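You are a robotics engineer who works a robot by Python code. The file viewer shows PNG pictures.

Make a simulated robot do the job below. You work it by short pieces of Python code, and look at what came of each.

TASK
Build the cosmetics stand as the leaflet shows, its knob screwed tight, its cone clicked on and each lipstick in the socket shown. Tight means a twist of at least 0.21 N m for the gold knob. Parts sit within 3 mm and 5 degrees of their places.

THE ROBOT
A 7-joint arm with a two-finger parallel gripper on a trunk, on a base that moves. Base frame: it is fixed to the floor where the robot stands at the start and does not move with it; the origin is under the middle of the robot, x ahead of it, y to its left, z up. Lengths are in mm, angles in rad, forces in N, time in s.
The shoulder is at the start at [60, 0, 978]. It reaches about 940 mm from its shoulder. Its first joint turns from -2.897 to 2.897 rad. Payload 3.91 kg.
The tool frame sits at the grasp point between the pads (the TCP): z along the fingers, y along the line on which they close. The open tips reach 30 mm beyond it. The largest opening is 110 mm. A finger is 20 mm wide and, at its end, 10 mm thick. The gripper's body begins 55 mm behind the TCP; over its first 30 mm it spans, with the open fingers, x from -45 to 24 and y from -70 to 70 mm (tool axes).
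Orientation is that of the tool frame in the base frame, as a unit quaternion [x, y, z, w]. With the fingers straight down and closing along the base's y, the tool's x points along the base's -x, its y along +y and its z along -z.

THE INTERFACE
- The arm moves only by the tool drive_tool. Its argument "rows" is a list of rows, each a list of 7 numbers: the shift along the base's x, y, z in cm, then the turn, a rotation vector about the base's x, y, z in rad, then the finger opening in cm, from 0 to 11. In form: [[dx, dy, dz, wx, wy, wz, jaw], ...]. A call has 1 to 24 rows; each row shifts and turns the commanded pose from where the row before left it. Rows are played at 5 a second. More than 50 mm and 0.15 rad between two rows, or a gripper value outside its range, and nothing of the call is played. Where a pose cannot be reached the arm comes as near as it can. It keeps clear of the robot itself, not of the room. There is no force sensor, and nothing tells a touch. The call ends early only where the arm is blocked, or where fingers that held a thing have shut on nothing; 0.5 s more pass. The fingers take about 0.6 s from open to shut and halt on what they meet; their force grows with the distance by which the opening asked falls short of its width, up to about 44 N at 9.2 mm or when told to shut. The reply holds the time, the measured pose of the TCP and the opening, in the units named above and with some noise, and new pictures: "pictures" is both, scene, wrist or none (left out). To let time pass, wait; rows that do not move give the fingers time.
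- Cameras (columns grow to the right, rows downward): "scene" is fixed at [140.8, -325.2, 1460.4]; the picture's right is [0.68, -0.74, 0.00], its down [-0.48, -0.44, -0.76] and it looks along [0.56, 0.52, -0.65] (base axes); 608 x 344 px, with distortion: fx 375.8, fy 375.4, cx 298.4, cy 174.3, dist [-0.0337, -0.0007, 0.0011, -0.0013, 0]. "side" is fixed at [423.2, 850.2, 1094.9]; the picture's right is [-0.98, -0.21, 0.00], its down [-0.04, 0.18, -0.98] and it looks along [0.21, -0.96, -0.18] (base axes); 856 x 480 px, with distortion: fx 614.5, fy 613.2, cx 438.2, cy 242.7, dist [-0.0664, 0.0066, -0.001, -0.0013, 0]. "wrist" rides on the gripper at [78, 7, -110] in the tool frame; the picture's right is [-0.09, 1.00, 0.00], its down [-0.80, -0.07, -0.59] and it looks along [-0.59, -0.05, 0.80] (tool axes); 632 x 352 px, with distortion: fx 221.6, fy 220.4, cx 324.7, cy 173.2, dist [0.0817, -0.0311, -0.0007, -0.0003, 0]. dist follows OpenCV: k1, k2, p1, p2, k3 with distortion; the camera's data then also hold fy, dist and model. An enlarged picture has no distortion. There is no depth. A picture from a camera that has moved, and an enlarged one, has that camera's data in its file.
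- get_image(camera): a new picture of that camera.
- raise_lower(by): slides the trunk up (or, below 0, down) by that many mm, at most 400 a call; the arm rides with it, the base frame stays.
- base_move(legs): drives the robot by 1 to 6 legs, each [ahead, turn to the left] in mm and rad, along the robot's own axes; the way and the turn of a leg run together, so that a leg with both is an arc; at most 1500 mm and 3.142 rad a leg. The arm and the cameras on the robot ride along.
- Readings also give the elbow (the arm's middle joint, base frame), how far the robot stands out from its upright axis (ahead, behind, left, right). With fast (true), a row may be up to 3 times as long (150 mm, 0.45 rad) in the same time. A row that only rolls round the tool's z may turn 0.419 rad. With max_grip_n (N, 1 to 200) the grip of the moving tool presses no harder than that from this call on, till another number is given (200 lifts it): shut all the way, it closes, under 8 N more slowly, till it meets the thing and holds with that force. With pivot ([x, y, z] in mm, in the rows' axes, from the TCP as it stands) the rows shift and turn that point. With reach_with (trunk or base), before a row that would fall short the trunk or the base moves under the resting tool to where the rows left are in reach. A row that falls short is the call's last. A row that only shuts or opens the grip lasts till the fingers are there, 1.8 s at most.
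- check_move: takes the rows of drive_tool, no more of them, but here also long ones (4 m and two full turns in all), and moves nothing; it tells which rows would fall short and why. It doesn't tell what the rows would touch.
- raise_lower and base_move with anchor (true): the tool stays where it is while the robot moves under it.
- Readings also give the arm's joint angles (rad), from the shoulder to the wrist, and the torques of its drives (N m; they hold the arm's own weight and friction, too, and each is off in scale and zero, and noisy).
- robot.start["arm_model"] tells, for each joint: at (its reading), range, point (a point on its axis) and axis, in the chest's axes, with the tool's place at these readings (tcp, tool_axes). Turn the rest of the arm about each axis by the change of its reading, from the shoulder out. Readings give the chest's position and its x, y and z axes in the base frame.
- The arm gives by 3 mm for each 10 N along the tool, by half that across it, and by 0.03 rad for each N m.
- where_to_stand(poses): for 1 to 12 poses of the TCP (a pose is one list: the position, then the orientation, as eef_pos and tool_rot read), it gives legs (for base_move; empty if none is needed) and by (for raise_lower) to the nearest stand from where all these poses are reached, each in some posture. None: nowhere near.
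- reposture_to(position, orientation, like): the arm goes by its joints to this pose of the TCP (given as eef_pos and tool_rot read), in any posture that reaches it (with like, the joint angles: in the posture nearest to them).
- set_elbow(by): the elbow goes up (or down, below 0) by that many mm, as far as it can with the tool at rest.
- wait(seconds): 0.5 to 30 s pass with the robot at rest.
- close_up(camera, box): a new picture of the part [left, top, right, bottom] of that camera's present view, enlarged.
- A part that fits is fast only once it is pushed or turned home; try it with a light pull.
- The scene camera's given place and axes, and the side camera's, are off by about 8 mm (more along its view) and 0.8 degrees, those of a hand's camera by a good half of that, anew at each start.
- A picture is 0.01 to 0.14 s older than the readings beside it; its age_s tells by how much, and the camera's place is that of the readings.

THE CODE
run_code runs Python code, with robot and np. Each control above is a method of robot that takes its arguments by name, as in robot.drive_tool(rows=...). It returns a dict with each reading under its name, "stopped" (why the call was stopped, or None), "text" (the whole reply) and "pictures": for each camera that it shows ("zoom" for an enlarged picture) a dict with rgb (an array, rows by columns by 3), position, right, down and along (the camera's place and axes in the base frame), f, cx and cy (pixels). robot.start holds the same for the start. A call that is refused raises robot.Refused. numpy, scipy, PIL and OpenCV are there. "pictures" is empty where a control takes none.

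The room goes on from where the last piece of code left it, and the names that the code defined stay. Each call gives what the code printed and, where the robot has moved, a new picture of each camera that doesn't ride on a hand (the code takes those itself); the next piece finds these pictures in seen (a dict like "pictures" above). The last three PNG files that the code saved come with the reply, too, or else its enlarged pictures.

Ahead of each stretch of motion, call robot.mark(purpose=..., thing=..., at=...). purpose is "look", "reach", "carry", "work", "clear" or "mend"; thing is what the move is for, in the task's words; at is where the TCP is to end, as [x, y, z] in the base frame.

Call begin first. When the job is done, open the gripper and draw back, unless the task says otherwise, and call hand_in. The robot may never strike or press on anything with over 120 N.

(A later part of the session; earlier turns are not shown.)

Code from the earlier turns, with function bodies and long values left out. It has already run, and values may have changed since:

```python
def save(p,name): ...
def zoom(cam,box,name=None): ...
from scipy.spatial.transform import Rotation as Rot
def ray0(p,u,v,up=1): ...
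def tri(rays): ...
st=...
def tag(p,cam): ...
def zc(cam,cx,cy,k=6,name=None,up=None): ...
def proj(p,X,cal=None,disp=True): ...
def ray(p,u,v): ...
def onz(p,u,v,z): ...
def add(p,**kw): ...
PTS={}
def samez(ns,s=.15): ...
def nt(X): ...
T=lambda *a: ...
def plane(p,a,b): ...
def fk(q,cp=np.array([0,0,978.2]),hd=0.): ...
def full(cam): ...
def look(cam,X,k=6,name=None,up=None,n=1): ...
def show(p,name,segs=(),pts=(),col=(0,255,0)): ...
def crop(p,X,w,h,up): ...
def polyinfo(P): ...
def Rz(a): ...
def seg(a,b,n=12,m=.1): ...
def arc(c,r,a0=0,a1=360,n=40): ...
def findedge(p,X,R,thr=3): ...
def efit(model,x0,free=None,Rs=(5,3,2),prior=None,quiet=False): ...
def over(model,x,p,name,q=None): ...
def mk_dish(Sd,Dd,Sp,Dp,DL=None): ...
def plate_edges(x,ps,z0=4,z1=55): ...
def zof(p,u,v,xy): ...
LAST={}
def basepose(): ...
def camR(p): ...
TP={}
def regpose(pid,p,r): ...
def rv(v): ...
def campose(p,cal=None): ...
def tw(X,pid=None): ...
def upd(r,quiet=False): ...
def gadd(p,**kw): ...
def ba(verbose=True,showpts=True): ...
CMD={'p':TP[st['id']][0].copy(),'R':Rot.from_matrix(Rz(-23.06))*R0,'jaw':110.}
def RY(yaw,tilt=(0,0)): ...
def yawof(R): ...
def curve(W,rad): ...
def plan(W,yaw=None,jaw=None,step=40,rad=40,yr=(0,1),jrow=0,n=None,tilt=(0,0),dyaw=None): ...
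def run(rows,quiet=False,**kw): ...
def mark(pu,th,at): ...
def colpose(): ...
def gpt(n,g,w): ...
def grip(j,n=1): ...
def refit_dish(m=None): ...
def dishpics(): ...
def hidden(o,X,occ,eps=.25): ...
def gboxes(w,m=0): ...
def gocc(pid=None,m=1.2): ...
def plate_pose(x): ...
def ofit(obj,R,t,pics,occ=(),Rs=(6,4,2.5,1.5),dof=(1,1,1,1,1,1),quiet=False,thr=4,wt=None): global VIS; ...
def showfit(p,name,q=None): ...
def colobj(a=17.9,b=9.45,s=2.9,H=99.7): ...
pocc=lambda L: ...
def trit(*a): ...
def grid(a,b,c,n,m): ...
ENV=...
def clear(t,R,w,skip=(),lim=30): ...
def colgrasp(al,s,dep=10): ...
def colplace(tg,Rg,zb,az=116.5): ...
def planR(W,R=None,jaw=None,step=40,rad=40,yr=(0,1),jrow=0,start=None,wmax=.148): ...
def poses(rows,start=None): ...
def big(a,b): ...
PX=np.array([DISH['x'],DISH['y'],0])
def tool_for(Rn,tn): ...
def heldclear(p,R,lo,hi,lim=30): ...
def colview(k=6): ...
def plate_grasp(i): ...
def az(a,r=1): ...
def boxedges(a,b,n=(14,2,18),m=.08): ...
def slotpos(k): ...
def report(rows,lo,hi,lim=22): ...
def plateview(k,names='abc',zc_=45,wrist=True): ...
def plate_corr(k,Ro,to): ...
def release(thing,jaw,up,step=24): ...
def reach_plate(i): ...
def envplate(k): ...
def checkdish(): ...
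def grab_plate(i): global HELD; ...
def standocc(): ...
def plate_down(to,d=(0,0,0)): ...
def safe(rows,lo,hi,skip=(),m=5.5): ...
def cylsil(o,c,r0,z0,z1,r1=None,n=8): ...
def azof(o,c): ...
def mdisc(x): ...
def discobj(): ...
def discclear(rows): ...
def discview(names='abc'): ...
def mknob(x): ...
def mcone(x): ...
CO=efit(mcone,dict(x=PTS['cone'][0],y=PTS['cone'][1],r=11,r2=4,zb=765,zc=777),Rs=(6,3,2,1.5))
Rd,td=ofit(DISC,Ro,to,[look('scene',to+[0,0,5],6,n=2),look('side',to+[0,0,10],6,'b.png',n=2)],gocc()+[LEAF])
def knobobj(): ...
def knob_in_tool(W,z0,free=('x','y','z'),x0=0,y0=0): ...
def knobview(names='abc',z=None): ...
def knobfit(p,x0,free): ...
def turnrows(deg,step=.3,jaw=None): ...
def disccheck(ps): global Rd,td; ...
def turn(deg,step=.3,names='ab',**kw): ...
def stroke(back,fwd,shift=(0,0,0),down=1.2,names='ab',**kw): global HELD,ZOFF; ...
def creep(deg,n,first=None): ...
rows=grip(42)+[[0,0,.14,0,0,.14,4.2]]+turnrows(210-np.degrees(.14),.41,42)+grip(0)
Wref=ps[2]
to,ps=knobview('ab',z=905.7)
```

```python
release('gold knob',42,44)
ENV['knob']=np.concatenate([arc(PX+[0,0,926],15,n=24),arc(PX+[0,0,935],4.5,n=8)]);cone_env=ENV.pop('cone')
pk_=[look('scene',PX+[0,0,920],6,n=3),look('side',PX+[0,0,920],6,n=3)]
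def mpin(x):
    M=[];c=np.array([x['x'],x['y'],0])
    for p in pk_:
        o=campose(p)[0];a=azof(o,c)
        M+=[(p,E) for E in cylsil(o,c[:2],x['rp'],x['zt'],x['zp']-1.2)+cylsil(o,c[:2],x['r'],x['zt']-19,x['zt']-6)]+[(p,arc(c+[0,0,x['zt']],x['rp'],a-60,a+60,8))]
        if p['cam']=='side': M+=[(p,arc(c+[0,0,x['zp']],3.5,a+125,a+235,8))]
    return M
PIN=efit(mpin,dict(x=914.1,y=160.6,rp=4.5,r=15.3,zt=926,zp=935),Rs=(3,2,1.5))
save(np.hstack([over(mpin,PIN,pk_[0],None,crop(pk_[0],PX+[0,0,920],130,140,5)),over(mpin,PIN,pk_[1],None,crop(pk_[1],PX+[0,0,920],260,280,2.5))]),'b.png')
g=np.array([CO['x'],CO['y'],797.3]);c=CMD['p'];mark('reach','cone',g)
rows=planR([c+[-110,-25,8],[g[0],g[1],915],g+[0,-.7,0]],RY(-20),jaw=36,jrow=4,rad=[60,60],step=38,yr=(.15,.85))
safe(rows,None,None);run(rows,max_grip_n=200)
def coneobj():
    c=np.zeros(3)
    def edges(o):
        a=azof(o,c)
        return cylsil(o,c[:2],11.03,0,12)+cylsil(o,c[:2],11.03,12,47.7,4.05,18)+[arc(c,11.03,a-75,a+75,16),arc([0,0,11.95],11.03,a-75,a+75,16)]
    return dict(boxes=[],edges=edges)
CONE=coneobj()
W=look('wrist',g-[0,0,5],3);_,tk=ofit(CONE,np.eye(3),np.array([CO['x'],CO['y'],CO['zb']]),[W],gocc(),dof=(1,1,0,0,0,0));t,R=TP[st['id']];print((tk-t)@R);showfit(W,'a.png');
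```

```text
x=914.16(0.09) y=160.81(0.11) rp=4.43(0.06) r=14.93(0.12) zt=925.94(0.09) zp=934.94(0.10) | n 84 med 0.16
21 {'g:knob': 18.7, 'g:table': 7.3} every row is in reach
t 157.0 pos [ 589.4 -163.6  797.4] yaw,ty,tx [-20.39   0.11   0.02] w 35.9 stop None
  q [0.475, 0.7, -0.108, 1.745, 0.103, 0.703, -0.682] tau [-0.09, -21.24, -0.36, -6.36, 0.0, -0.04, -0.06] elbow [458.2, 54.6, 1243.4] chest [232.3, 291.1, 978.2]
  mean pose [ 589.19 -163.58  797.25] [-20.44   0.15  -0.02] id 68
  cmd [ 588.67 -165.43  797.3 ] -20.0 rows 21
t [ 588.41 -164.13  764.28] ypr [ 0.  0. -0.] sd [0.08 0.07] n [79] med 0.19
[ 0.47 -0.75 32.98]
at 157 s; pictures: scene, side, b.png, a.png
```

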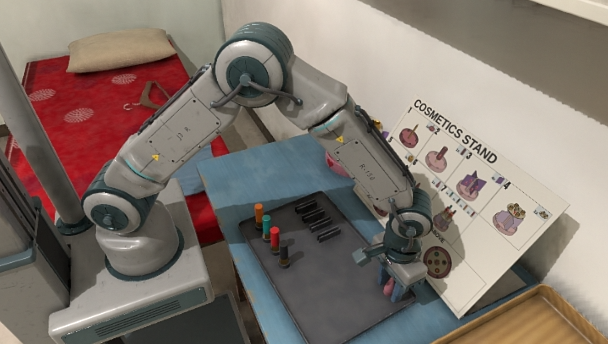

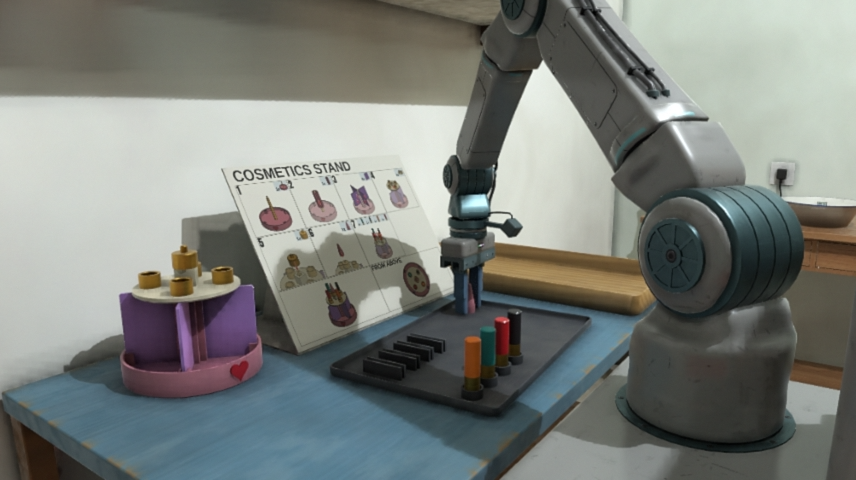

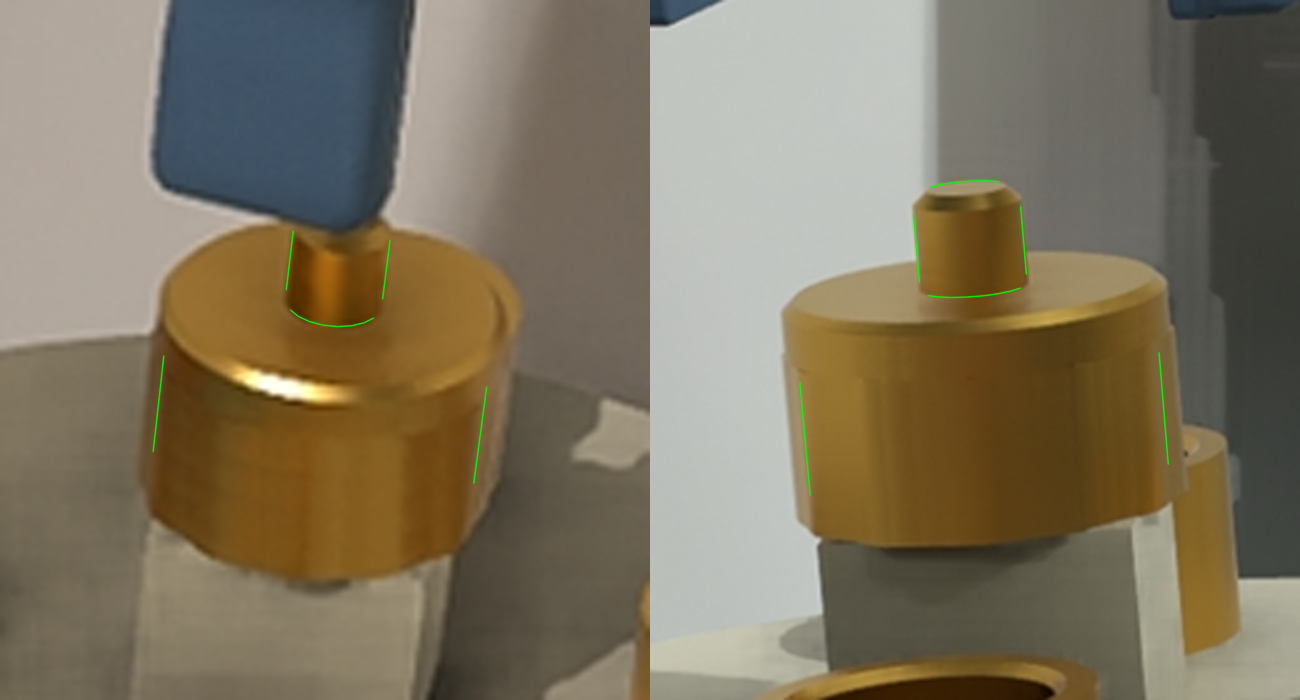

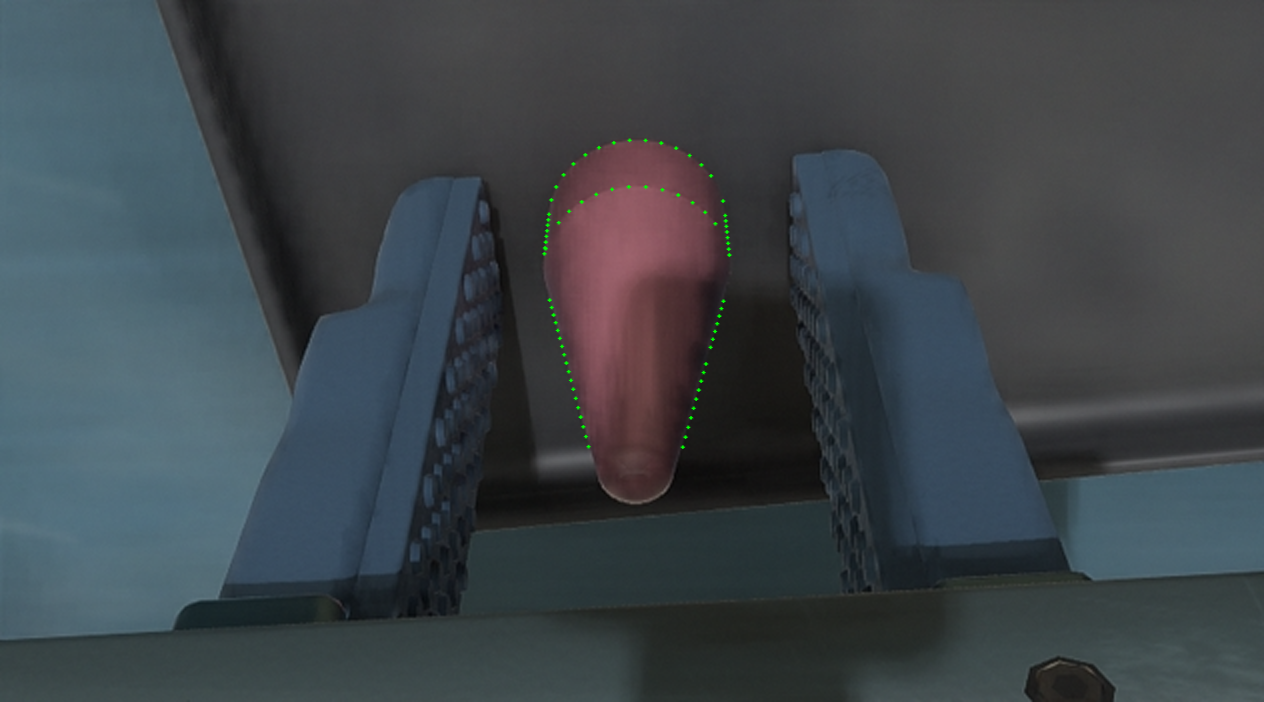

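```python
run(grip(0));assert 19<st['w']<23
W=look('wrist',g-[0,0,5],3);_,tk=ofit(CONE,np.eye(3),tk,[W],gocc(),dof=(1,1,0,0,0,0));t,R=TP[st['id']];HELD=(R.T,(tk-t)@R);print(HELD[1]);Wc0=W
PN=np.array([PIN['x'],PIN['y'],0])
th=PN+[0,0,939.5]-R@HELD[1];c=CMD['p'];o=np.array([-.6,-.9,.4])
rows=planR([[c[0],c[1],925],[790,120,th[2]+16],th+o+[0,0,16],th+o],rad=[90,90,16],step=38)+grip(0)
safe(rows,[-11,-11,0],[11,11,52],m=4)
mark('carry','cone',th-[0,0,13.5]);run(rows)
def coneview(names='ab',dof=(1,1,1,1,1,0)):
    t,R=TP[st['id']];to=t+R@HELD[1]
    ps=[look('scene',to+[0,0,15],6,n=2),look('side',to+[0,0,15],6,n=2),look('wrist',to+[0,0,28],3)]
    Ro,to=ofit(CONE,np.eye(3),to,ps[:2],gocc(),dof=dof,Rs=(5,3,1.5));print('err',to-PN,'in tool',(to-t)@R)
    a=showfit(ps[0],None,crop(ps[0],to+[0,0,12],160,200,3.5));b=showfit(ps[1],None,crop(ps[1],to+[0,0,12],360,400,1.75));save(np.hstack([a,b]),names[0]+'.png')
    R2,t2=ofit(CONE,np.eye(3),t+R@HELD[1],ps[2:],gocc(),dof=(1,1,1,0,0,0),quiet=True);print('wrist says',(t2-t)@R)
    if len(names)>1: showfit(ps[2],names[1]+'.png')
    return to,ps
to,ps=coneview()
```

```text
t 157.6 pos [ 589.4 -163.6  797.2] yaw,ty,tx [-20.04   0.25  -0.07] w 20.1 stop None
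  q [0.476, 0.7, -0.106, 1.745, 0.101, 0.703, -0.689] tau [0.16, -20.62, -0.65, -6.53, -0.02, 0.07, -0.03] elbow [458.2, 54.6, 1243.4] chest [232.3, 291.1, 978.2]
  mean pose [ 589.34 -163.47  797.21] [-19.99   0.25  -0.06] id 69
  cmd [ 588.67 -165.43  797.3 ] -20.0 rows 1
t [ 589.11 -163.17  764.28] ypr [ 0.  0. -0.] sd [0.16 0.11] n [49] med 0.36
[ 0.19  0.28 32.93]
22 {'g:table': 9.8, 'g:knob': 9.1, 'h:knob': 4.9, 'g:post': 25.2, 'h:post': 20.5} every row is in reach
t 162.2 pos [914.4 159.8 971.7] yaw,ty,tx [-20.04   0.25  -0.07] w 20.1 stop None
  q [-0.229, 0.757, 0.014, 1.065, -0.012, 1.321, 0.187] tau [-0.51, -23.44, 0.12, -8.41, -0.06, 0.1, -0.01] elbow [569.4, 215.2, 1226.6] chest [232.3, 291.2, 978.2]
  mean pose [914.62 160.66 972.05] [-20.     0.18  -0.07] id 70
  cmd [913.79 159.61 972.83] -20.0 rows 22
t [913.72 160.91 940.44] ypr [ 0.    0.45 -0.9 ] sd [0.15 0.17 0.09 0.38 0.33] n [39, 42] med 0.07
err [ -0.44   0.1  940.44] in tool [ 0.85 -0.   31.62]
wrist says [-0.3   0.21 33.84]
at 162 s; pictures: scene, side, a.png, b.png
```

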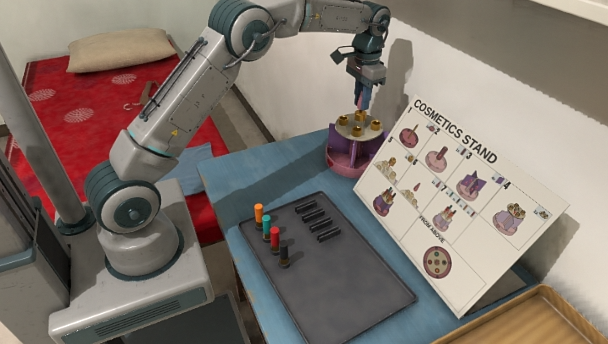

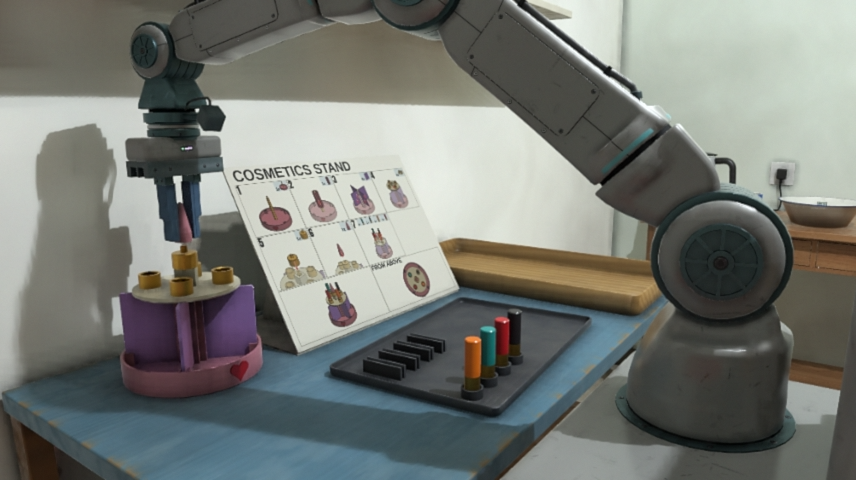

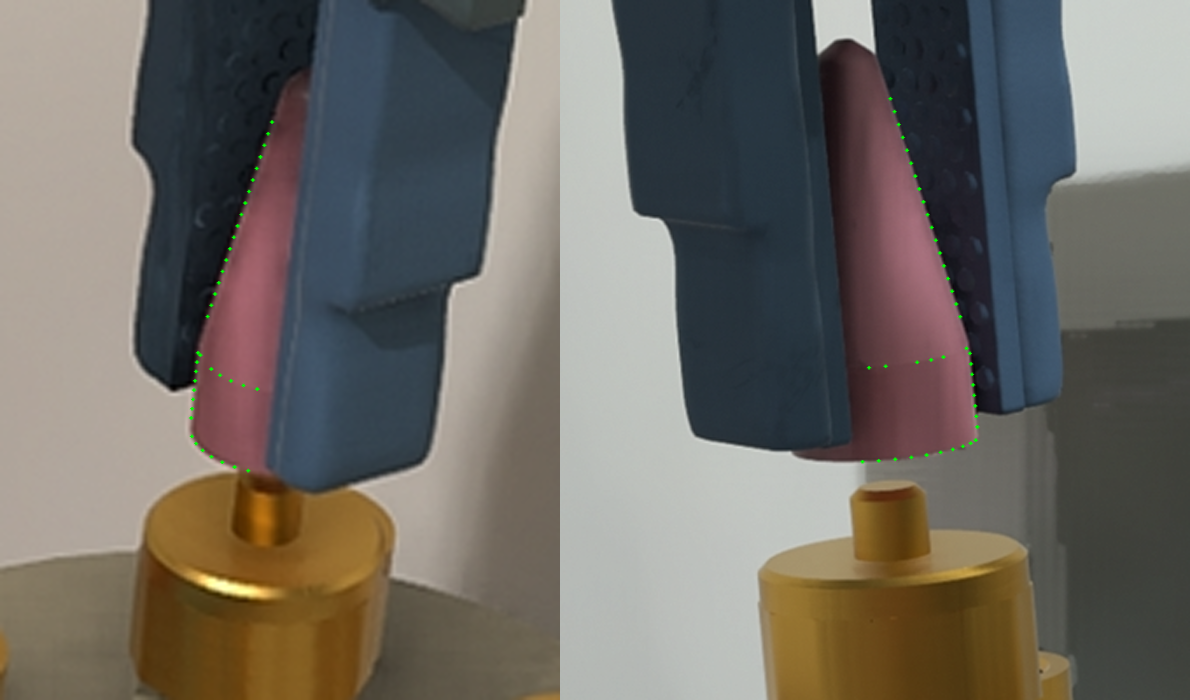

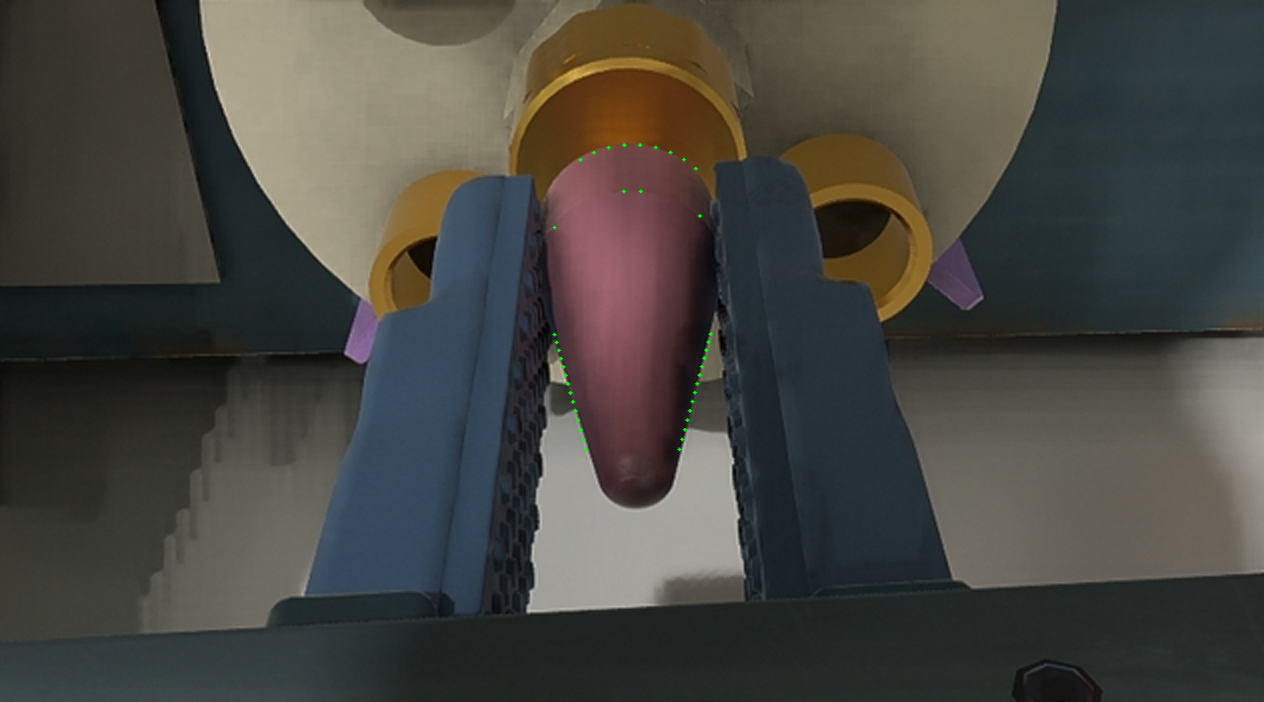

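```python
HELD=(HELD[0],np.array([0.3,0.1,32.2]));ZOFF=CMD['p'][2]-to[2];d=(PN-to)*[.8,.8,0]
mark('work','cone',PN+[0,0,958])
run(planR([CMD['p']+d+[0,0,-2],CMD['p']+d+[0,0,-(to[2]-925.95)-3]],step=4,rad=1))
to,ps=coneview();print('gap',to[2]-925.95,'lag',to[2]-(CMD['p'][2]-ZOFF))
```

```text
t 163.5 pos [915.1 161.5 959. ] yaw,ty,tx [-20.04   0.    -0.  ] w 20.1 stop None
  q [-0.227, 0.766, 0.014, 1.087, -0.012, 1.286, 0.187] tau [-0.46, -18.57, 0.44, -5.75, 0.01, -0.06, -0.04] elbow [574.3, 217.2, 1227.1] chest [231.8, 291.3, 978.4]
  mean pose [915.31 161.65 959.31] [-19.99  -0.01   0.01] id 71
  cmd [914.14 159.54 955.35] -20.0 rows 6
t [914.47 160.66 927.04] ypr [ 0.    0.33 -0.86] sd [0.24 0.22 0.09 0.45 0.47] n [33, 32] med 0.05
err [  0.31  -0.15 927.04] in tool [ 0.45 -1.23 32.27]
wrist says [-0.22  0.17 33.82]
gap 1.0898326281022719 lag 4.089832628102272
at 164 s; pictures: scene, side, a.png, b.png
```

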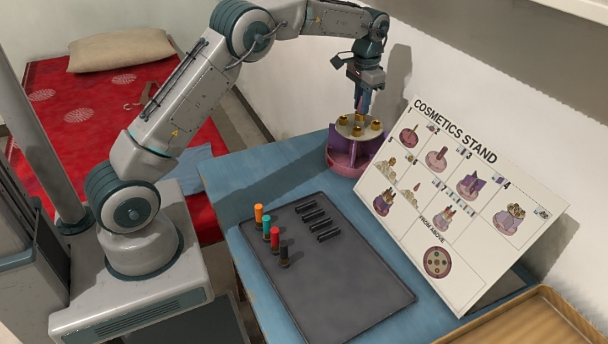

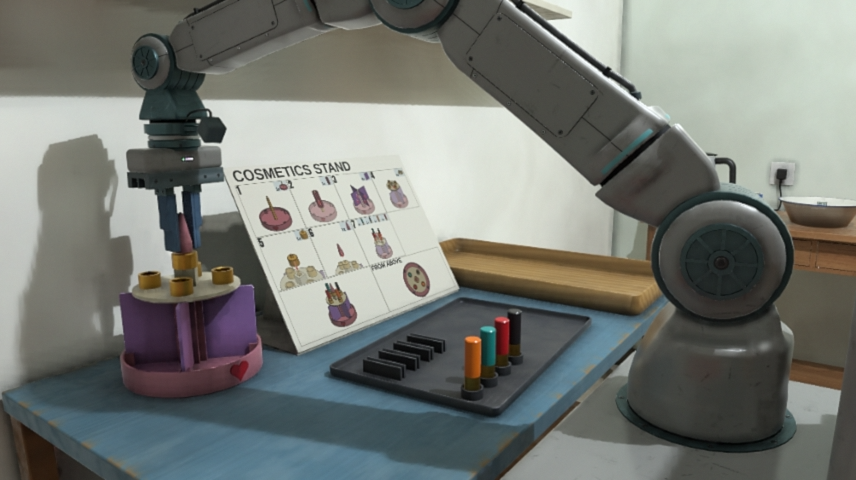

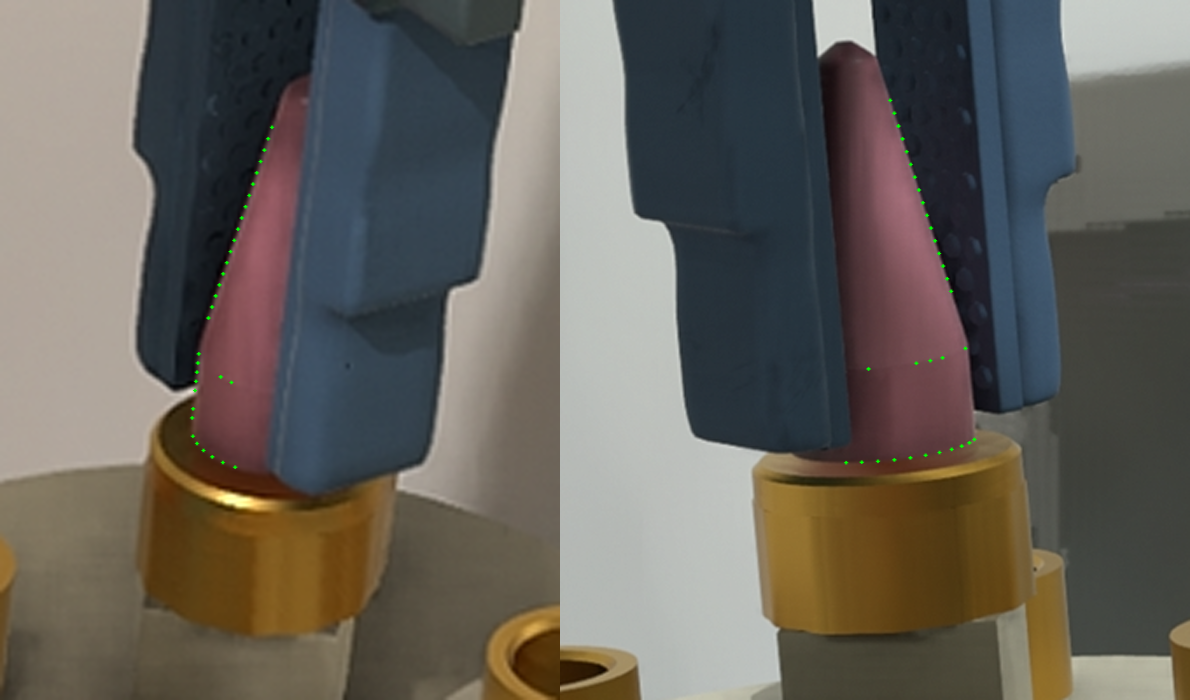

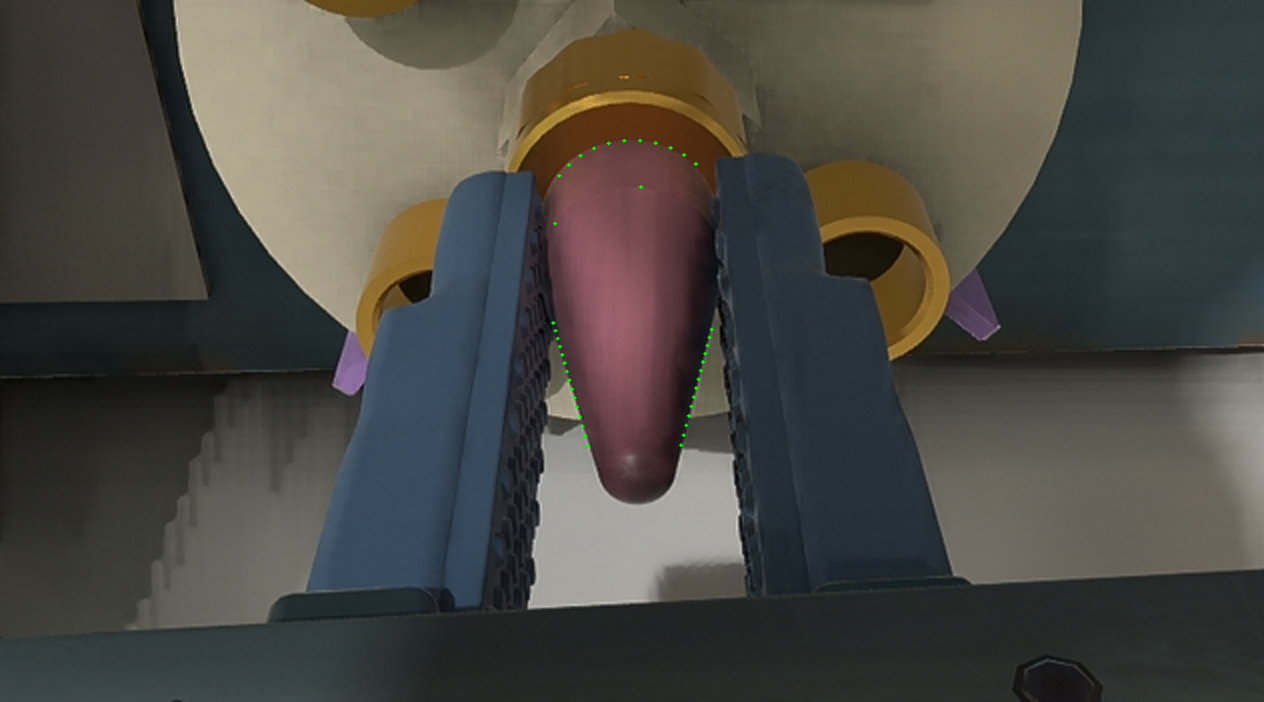

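```python
run([[-.02,-.01,-.2,0,0,0,0]]*2)
to,ps=coneview();print('gap',to[2]-925.95,'lag',to[2]-(CMD['p'][2]-ZOFF))
```

```text
t 164.2 pos [914.8 160.2 959.6] yaw,ty,tx [-19.92  -0.23  -0.04] w 20.1 stop None
  q [-0.225, 0.766, 0.016, 1.091, -0.009, 1.281, 0.185] tau [-0.13, -13.75, 0.52, -3.09, -0.05, -0.12, 0.0] elbow [574.7, 215.0, 1224.9] chest [230.6, 291.8, 978.9]
  mean pose [915.16 161.07 959.29] [-19.87  -0.24   0.02] id 72
  cmd [913.74 159.34 951.35] -20.0 rows 2
t [913.98 160.74 926.11] ypr [ 0.    0.26 -0.71] sd [0.22 0.2  0.09 0.41 0.43] n [36, 35] med 0.06
err [ -0.18  -0.07 926.11] in tool [ 1.12 -0.77 33.17]
wrist says [-0.28  0.12 34.03]
gap 0.15886189560853836 lag 7.158861895608538
at 164 s; pictures: scene, side, a.png, b.png
```

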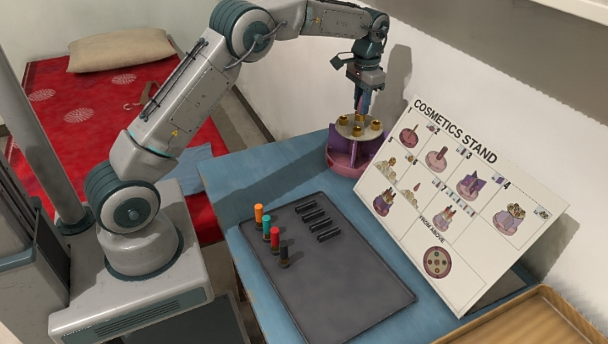

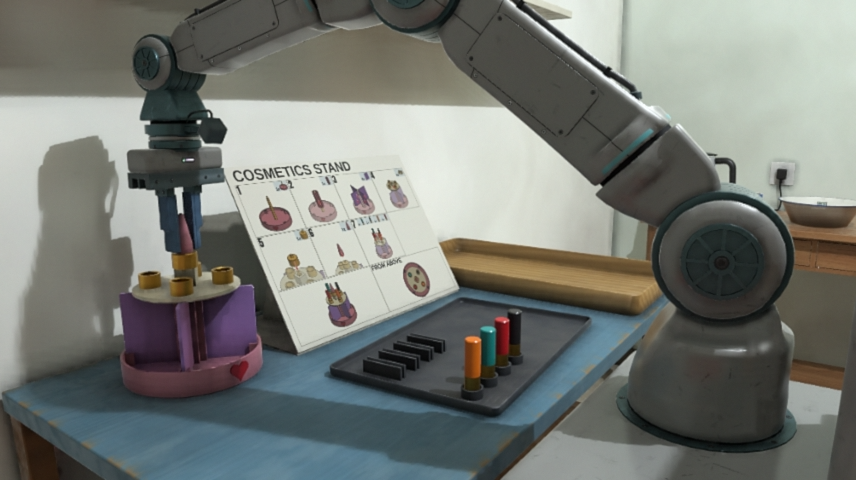

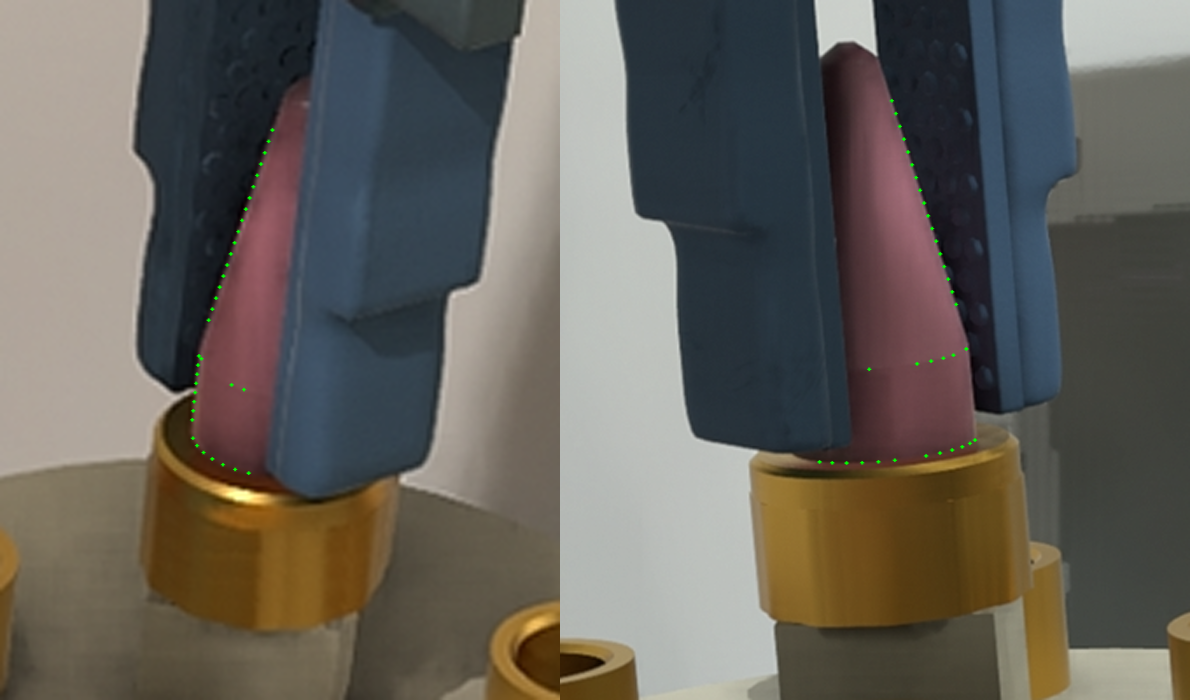

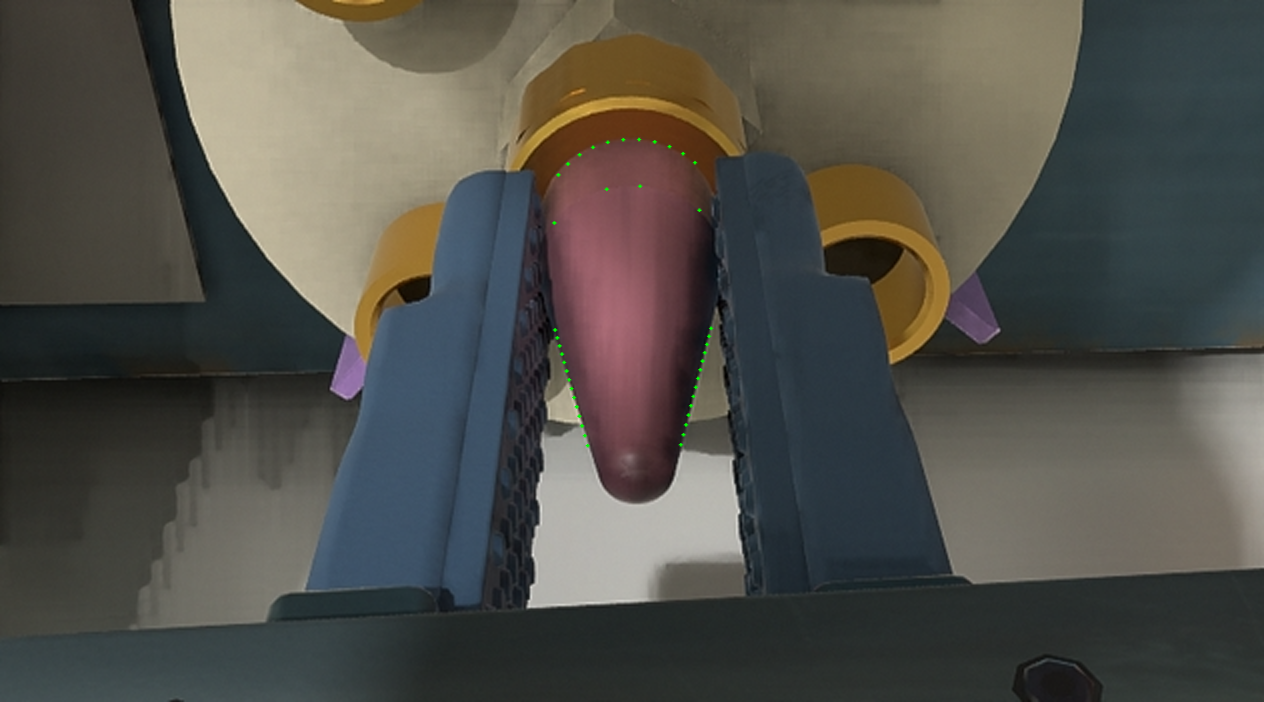

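```python
run([[.02,.03,.35,0,0,0,0],[0,0,.35,0,0,0,0],[0,0,.22,0,0,0,0],[0,0,0,0,0,0,0]])
to,ps=coneview();print('gap',to[2]-925.95,'lag',to[2]-(CMD['p'][2]-ZOFF));disccheck([look('scene',td+[0,0,25],6),look('side',td+[0,0,25],6)])
```

```text
t 165.1 pos [914.9 160.1 959.7] yaw,ty,tx [-20.04  -0.02   0.11] w 20.1 stop None
  q [-0.225, 0.764, 0.016, 1.091, -0.009, 1.286, 0.185] tau [-0.18, -25.17, 0.6, -9.09, 0.08, -0.19, -0.04] elbow [571.1, 216.6, 1224.8] chest [231.7, 291.1, 977.4]
  mean pose [915.19 161.44 959.  ] [-20.01  -0.02   0.08] id 73
  cmd [913.94 159.64 960.55] -20.0 rows 4
t [914.05 160.87 926.12] ypr [ 0.    0.33 -0.68] sd [0.23 0.2  0.09 0.41 0.45] n [37, 34] med 0.06
err [ -0.11   0.06 926.12] in tool [ 0.88 -0.98 32.88]
wrist says [-0.28  0.13 33.82]
gap 0.17412286079922978 lag -2.0258771392008157
t [913.87 160.68 876.73] ypr [26.56 -0.03 -0.14] sd [0.05 0.07 0.04 0.07 0.06 0.08] n [164, 203] med 0.17
at 165 s; pictures: scene, side, a.png, b.png
```

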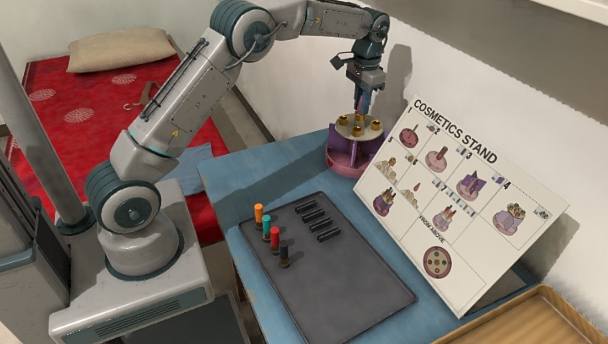

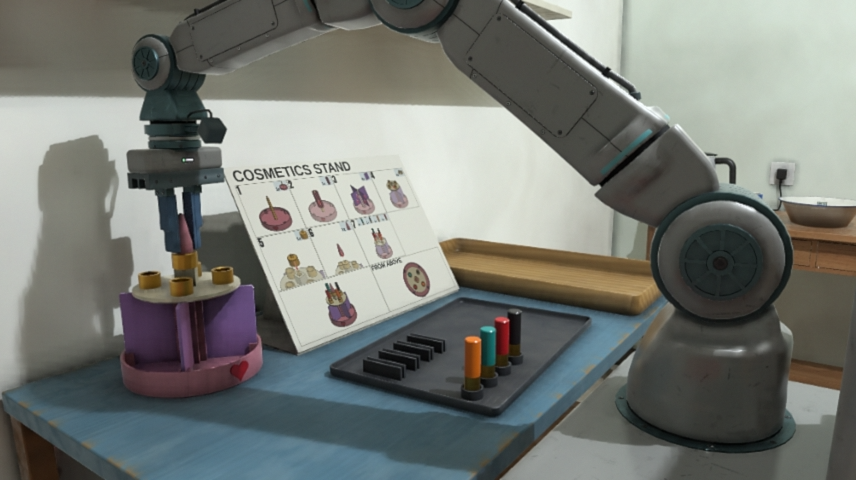

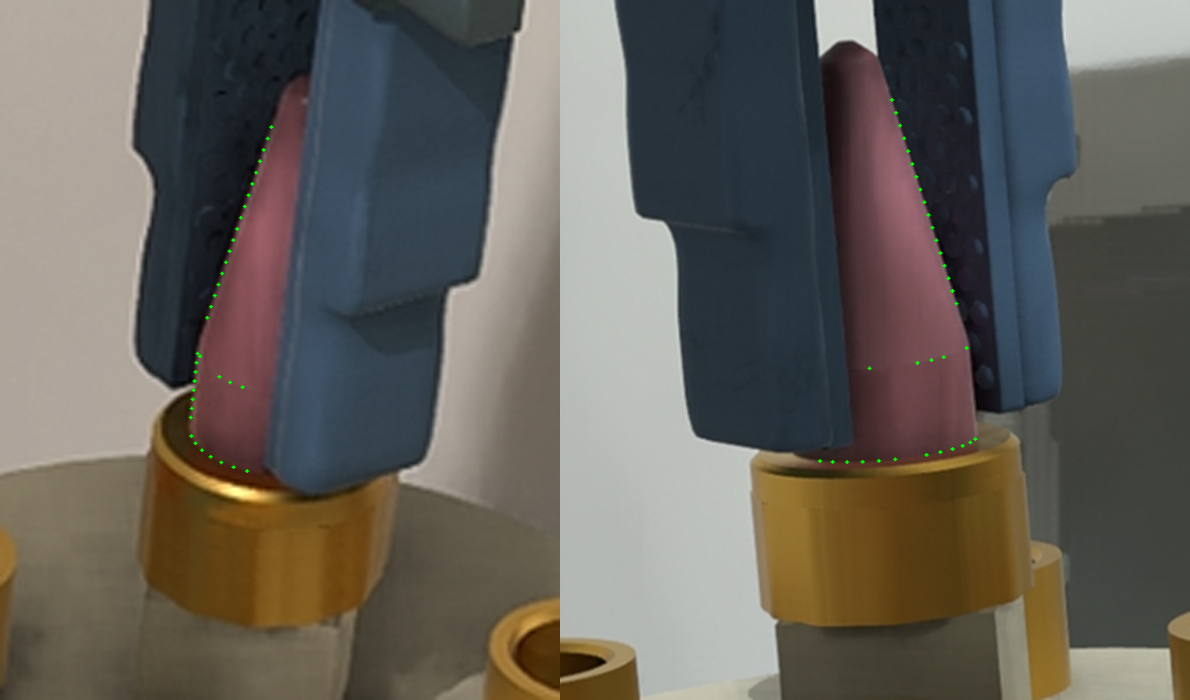

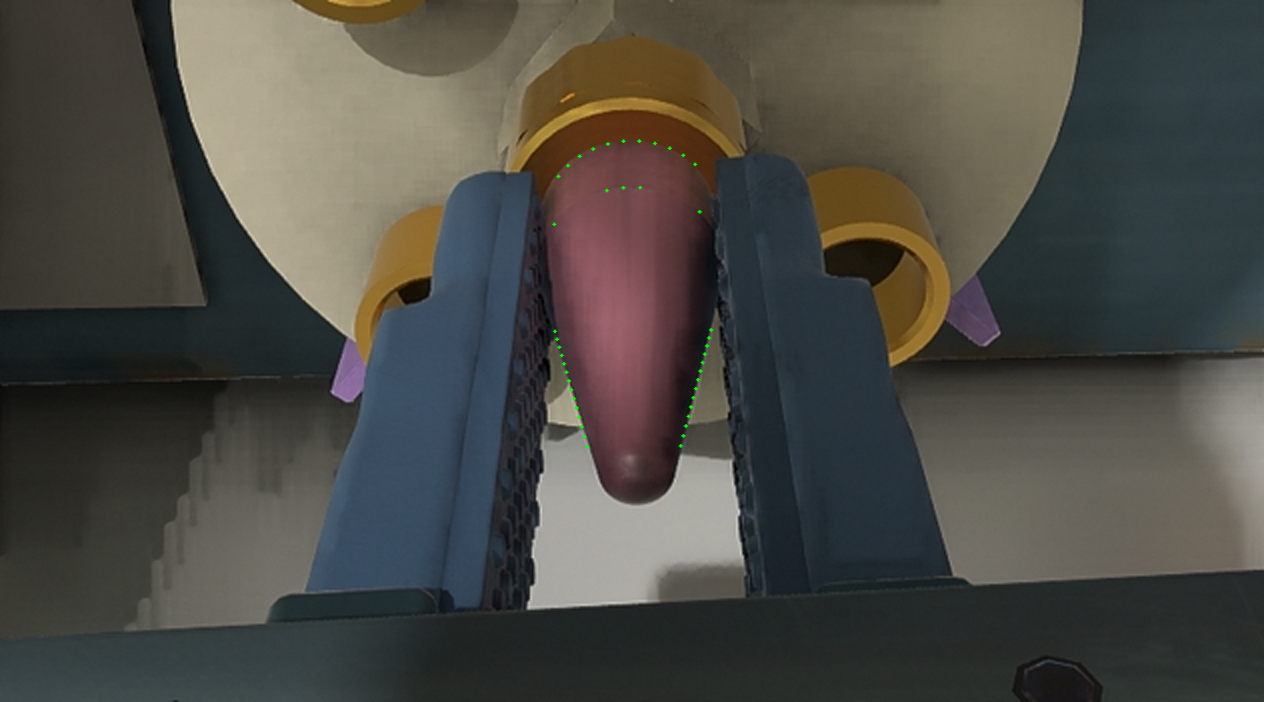

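```python
run([[0,0,.13,0,0,0,0],[0,0,0,0,0,0,0]])
to,ps=coneview('a');print('gap',to[2]-925.95,'lag',to[2]-(CMD['p'][2]-ZOFF));disccheck([look('scene',td+[0,0,25],6),look('side',td+[0,0,25],6)])
Sl=look('scene',[510,108,805],5,n=2);Dl=look('side',[510,108,805],4.6,n=2)
LP={}
def mlip(x,ps=None):
    M=[];c=np.array([x['x'],x['y'],0])
    for p in(Sl,Dl):
        o=campose(p)[0];a=azof(o,c)
        M+=[(p,E) for E in cylsil(o,c[:2],x['r'],x['zt']-(40 if p is Dl else 25),x['zt']-2,n=14)]+[(p,arc(c+[0,0,x['zt']],x['r']-1.2,a+130,a+230,10)),(p,arc(c+[0,0,x['zc']],x['r'],a-50,a+20,10))]
    return M
for n_ in('orange','teal','red','black'):
    P=PTS[n_];LP[n_]=efit(mlip,dict(x=P[0],y=P[1],zt=P[2],r=9.8,zc=792),Rs=(6,3,1.5))
show(Dl,'b.png',[X for x in LP.values() for p,X in mlip(x) if p is Dl])
def testreach(P,yaw):
    a=(CMD['p'],CMD['R'].as_matrix());b=(np.array(P,float)+[0,0,100],RY(yaw).as_matrix());c=(np.array(P,float),b[1]);return robot.check_move(rows=[big(a,b),big(b,c)])['text']
for n_,x in LP.items(): print(n_,testreach([x['x'],x['y'],838],72))
```

```text
t 165.9 pos [915.3 159.8 961.6] yaw,ty,tx [-19.92   0.27  -0.19] w 20.1 stop None
  q [-0.229, 0.764, 0.014, 1.082, -0.012, 1.297, 0.187] tau [-0.91, -23.56, 0.22, -8.39, 0.08, -0.05, -0.02] elbow [571.1, 216.6, 1224.8] chest [231.7, 291.1, 977.6]
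  mean pose [915.83 160.77 962.2 ] [-19.93   0.19  -0.13] id 74
  cmd [913.94 159.64 961.85] -20.0 rows 2
t [914.33 160.9  929.16] ypr [ 0.    0.44 -0.99] sd [0.19 0.2  0.08 0.4  0.39] n [37, 38] med 0.04
err [  0.17   0.09 929.16] in tool [ 1.37 -0.28 33.05]
wrist says [-0.43  0.29 34.  ]
gap 3.206726385436582 lag -0.29327361456341805
t [913.87 160.68 876.72] ypr [26.56 -0.04 -0.14] sd [0.05 0.07 0.04 0.07 0.06 0.08] n [169, 205] med 0.18
x=529.49(0.05) y=167.71(0.15) zt=837.97(0.11) r=9.70(0.05) zc=791.91(0.12) | n 101 med 0.18
x=516.67(0.09) y=127.72(0.14) zt=837.95(0.11) r=9.83(0.08) zc=792.03(0.13) | n 91 med 0.18
x=503.74(0.08) y=87.79(0.12) zt=838.00(0.11) r=9.84(0.08) zc=792.09(0.12) | n 93 med 0.14
x=490.74(0.08) y=48.01(0.13) zt=838.18(0.11) r=9.60(0.07) zc=792.08(0.12) | n 91 med 0.16
orange would fall short: row 2 (row 2: joint 4 at its end (1 is at the shoulder); short by 37.0 mm and 0.0 rad; the last pose is in reach with the trunk moved by -50.0 mm; with reach_with the robot looks for a place from which the rows are in reach)
teal would fall short: row 2 (row 2: joint 4 at its end (1 is at the shoulder); short by 13.0 mm and 0.0 rad; the last pose is in reach with the trunk moved by -50.0 mm; with reach_with the robot looks for a place from which the rows are in reach)
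red every row is in reach
black every row is in reach
at 166 s; pictures: scene, side, a.png, b.png
```

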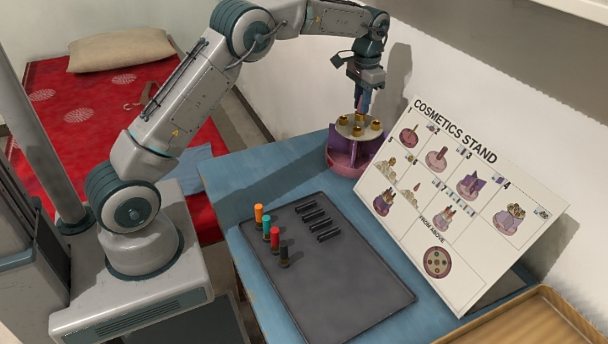

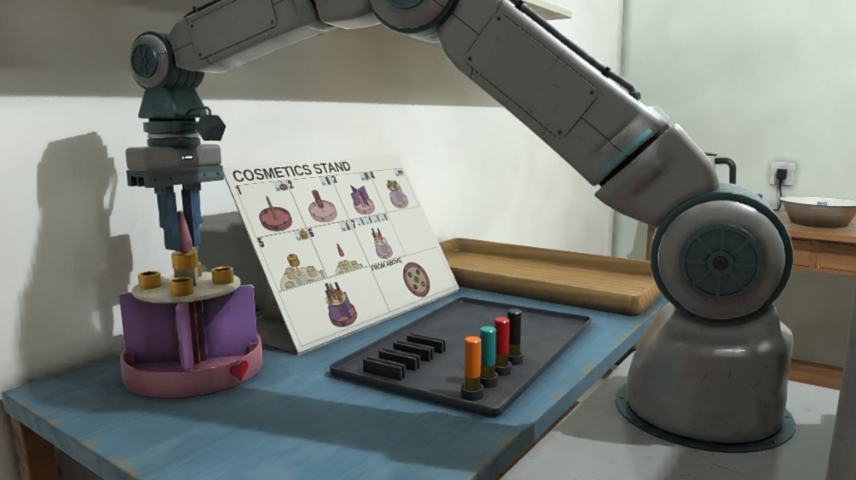

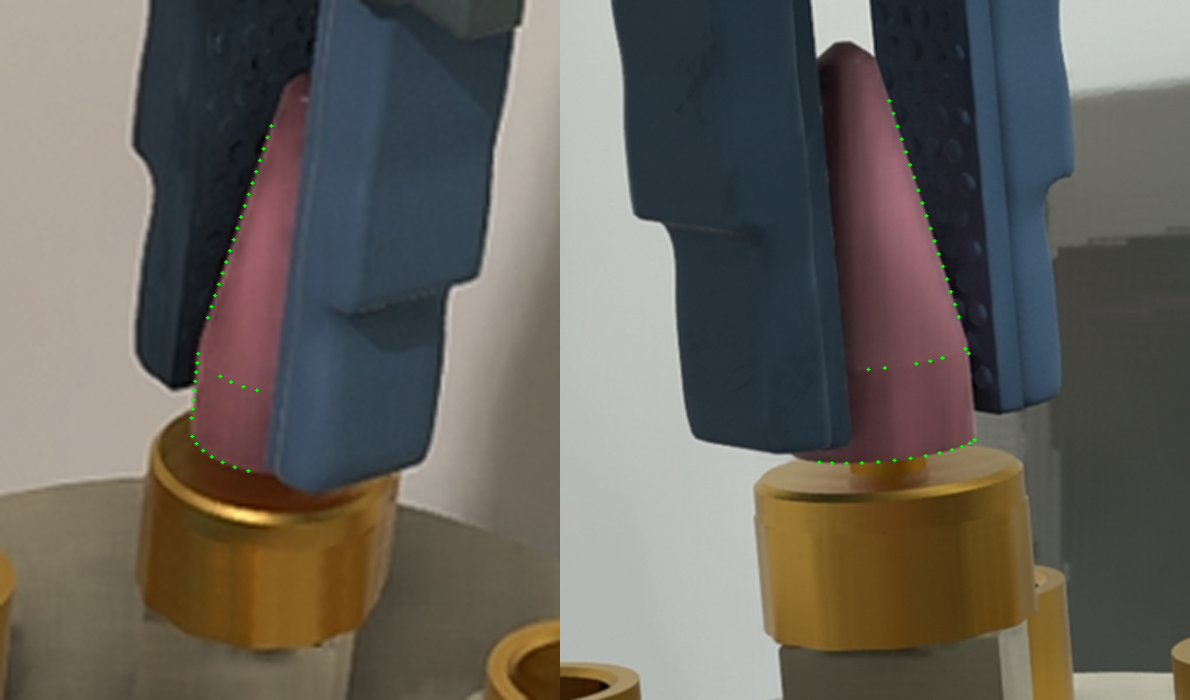

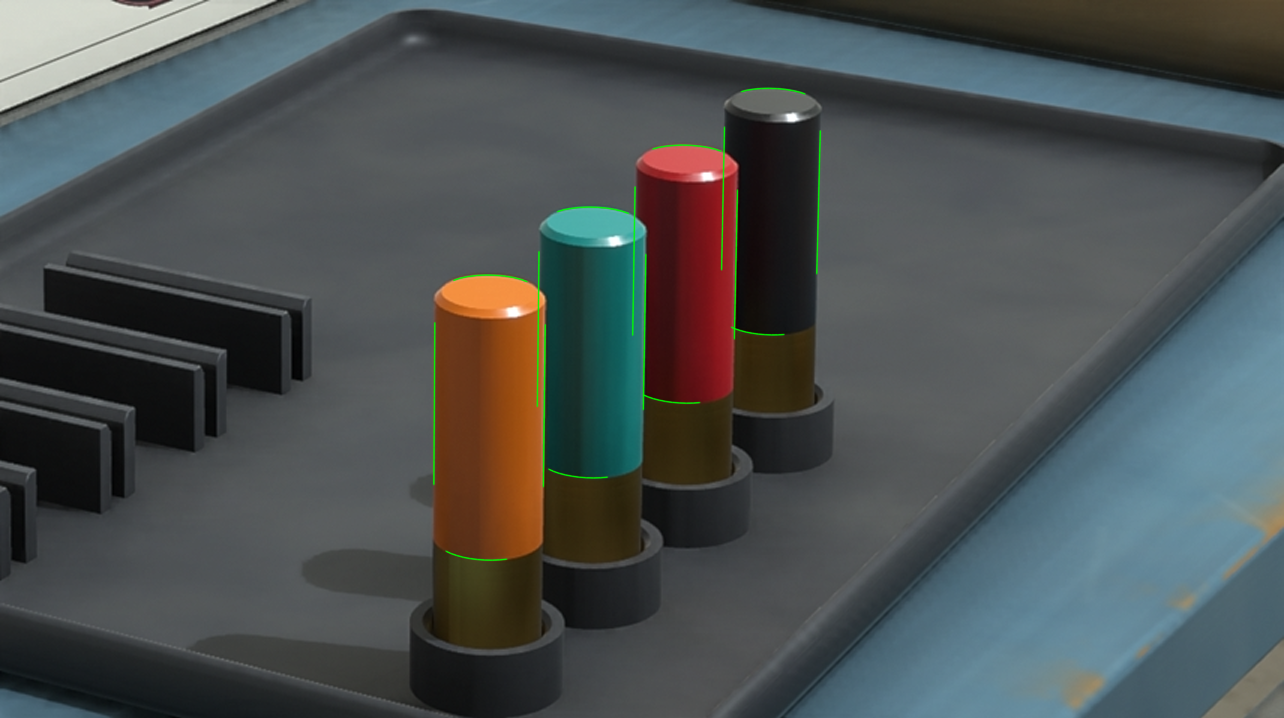

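```python
mark('mend','cone',PN+[0,0,958])
run(planR([CMD['p']+[-.2,0,8]],step=4),True)
to,ps=coneview('a');d=(PN-to)*[.8,.8,0];ZOFF=CMD['p'][2]-to[2];print(ZOFF)
mark('work','cone',PN+[0,0,958])
run(planR([CMD['p']+d+[0,0,-1],CMD['p']+d+[0,0,-(to[2]-925.95)-12]],step=4,rad=.5)+grip(0))
to,ps=coneview();print('gap',to[2]-925.95,'lag',to[2]-(CMD['p'][2]-ZOFF));disccheck([look('scene',td+[0,0,25],6),look('side',td+[0,0,25],6)])
```

```text
t [913.76 160.39 937.05] ypr [ 0.    0.36 -1.02] sd [0.15 0.18 0.1  0.38 0.32] n [38, 38] med 0.05
err [ -0.4   -0.42 937.05] in tool [ 0.8   0.11 32.16]
wrist says [-0.47  0.27 33.99]
32.799050410559516
t 168.7 pos [914.  160.8 957.9] yaw,ty,tx [-20.04  -0.43  -0.19] w 20.1 stop None
  q [-0.227, 0.766, 0.014, 1.094, -0.01, 1.278, 0.187] tau [-0.77, -9.81, 0.37, -0.18, -0.04, -0.1, -0.01] elbow [572.2, 218.3, 1227.5] chest [230.7, 290.4, 977.8]
  mean pose [914.14 160.74 958.44] [-20.02  -0.41  -0.1 ] id 76
  cmd [914.06 159.97 946.75] -20.0 rows 9
t [914.05 160.8  926.12] ypr [ 0.    0.04 -0.89] sd [0.14 0.16 0.1  0.35 0.31] n [35, 36] med 0.05
err [ -0.11  -0.01 926.12] in tool [ 0.34 -0.01 32.33]
wrist says [-0.27  0.14 34.07]
gap 0.16556764829056192 lag 12.165567648290562
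t [913.86 160.69 876.72] ypr [26.56 -0.04 -0.13] sd [0.05 0.06 0.04 0.07 0.06 0.08] n [167, 201] med 0.16
at 169 s; pictures: scene, side, a.png, b.png
```

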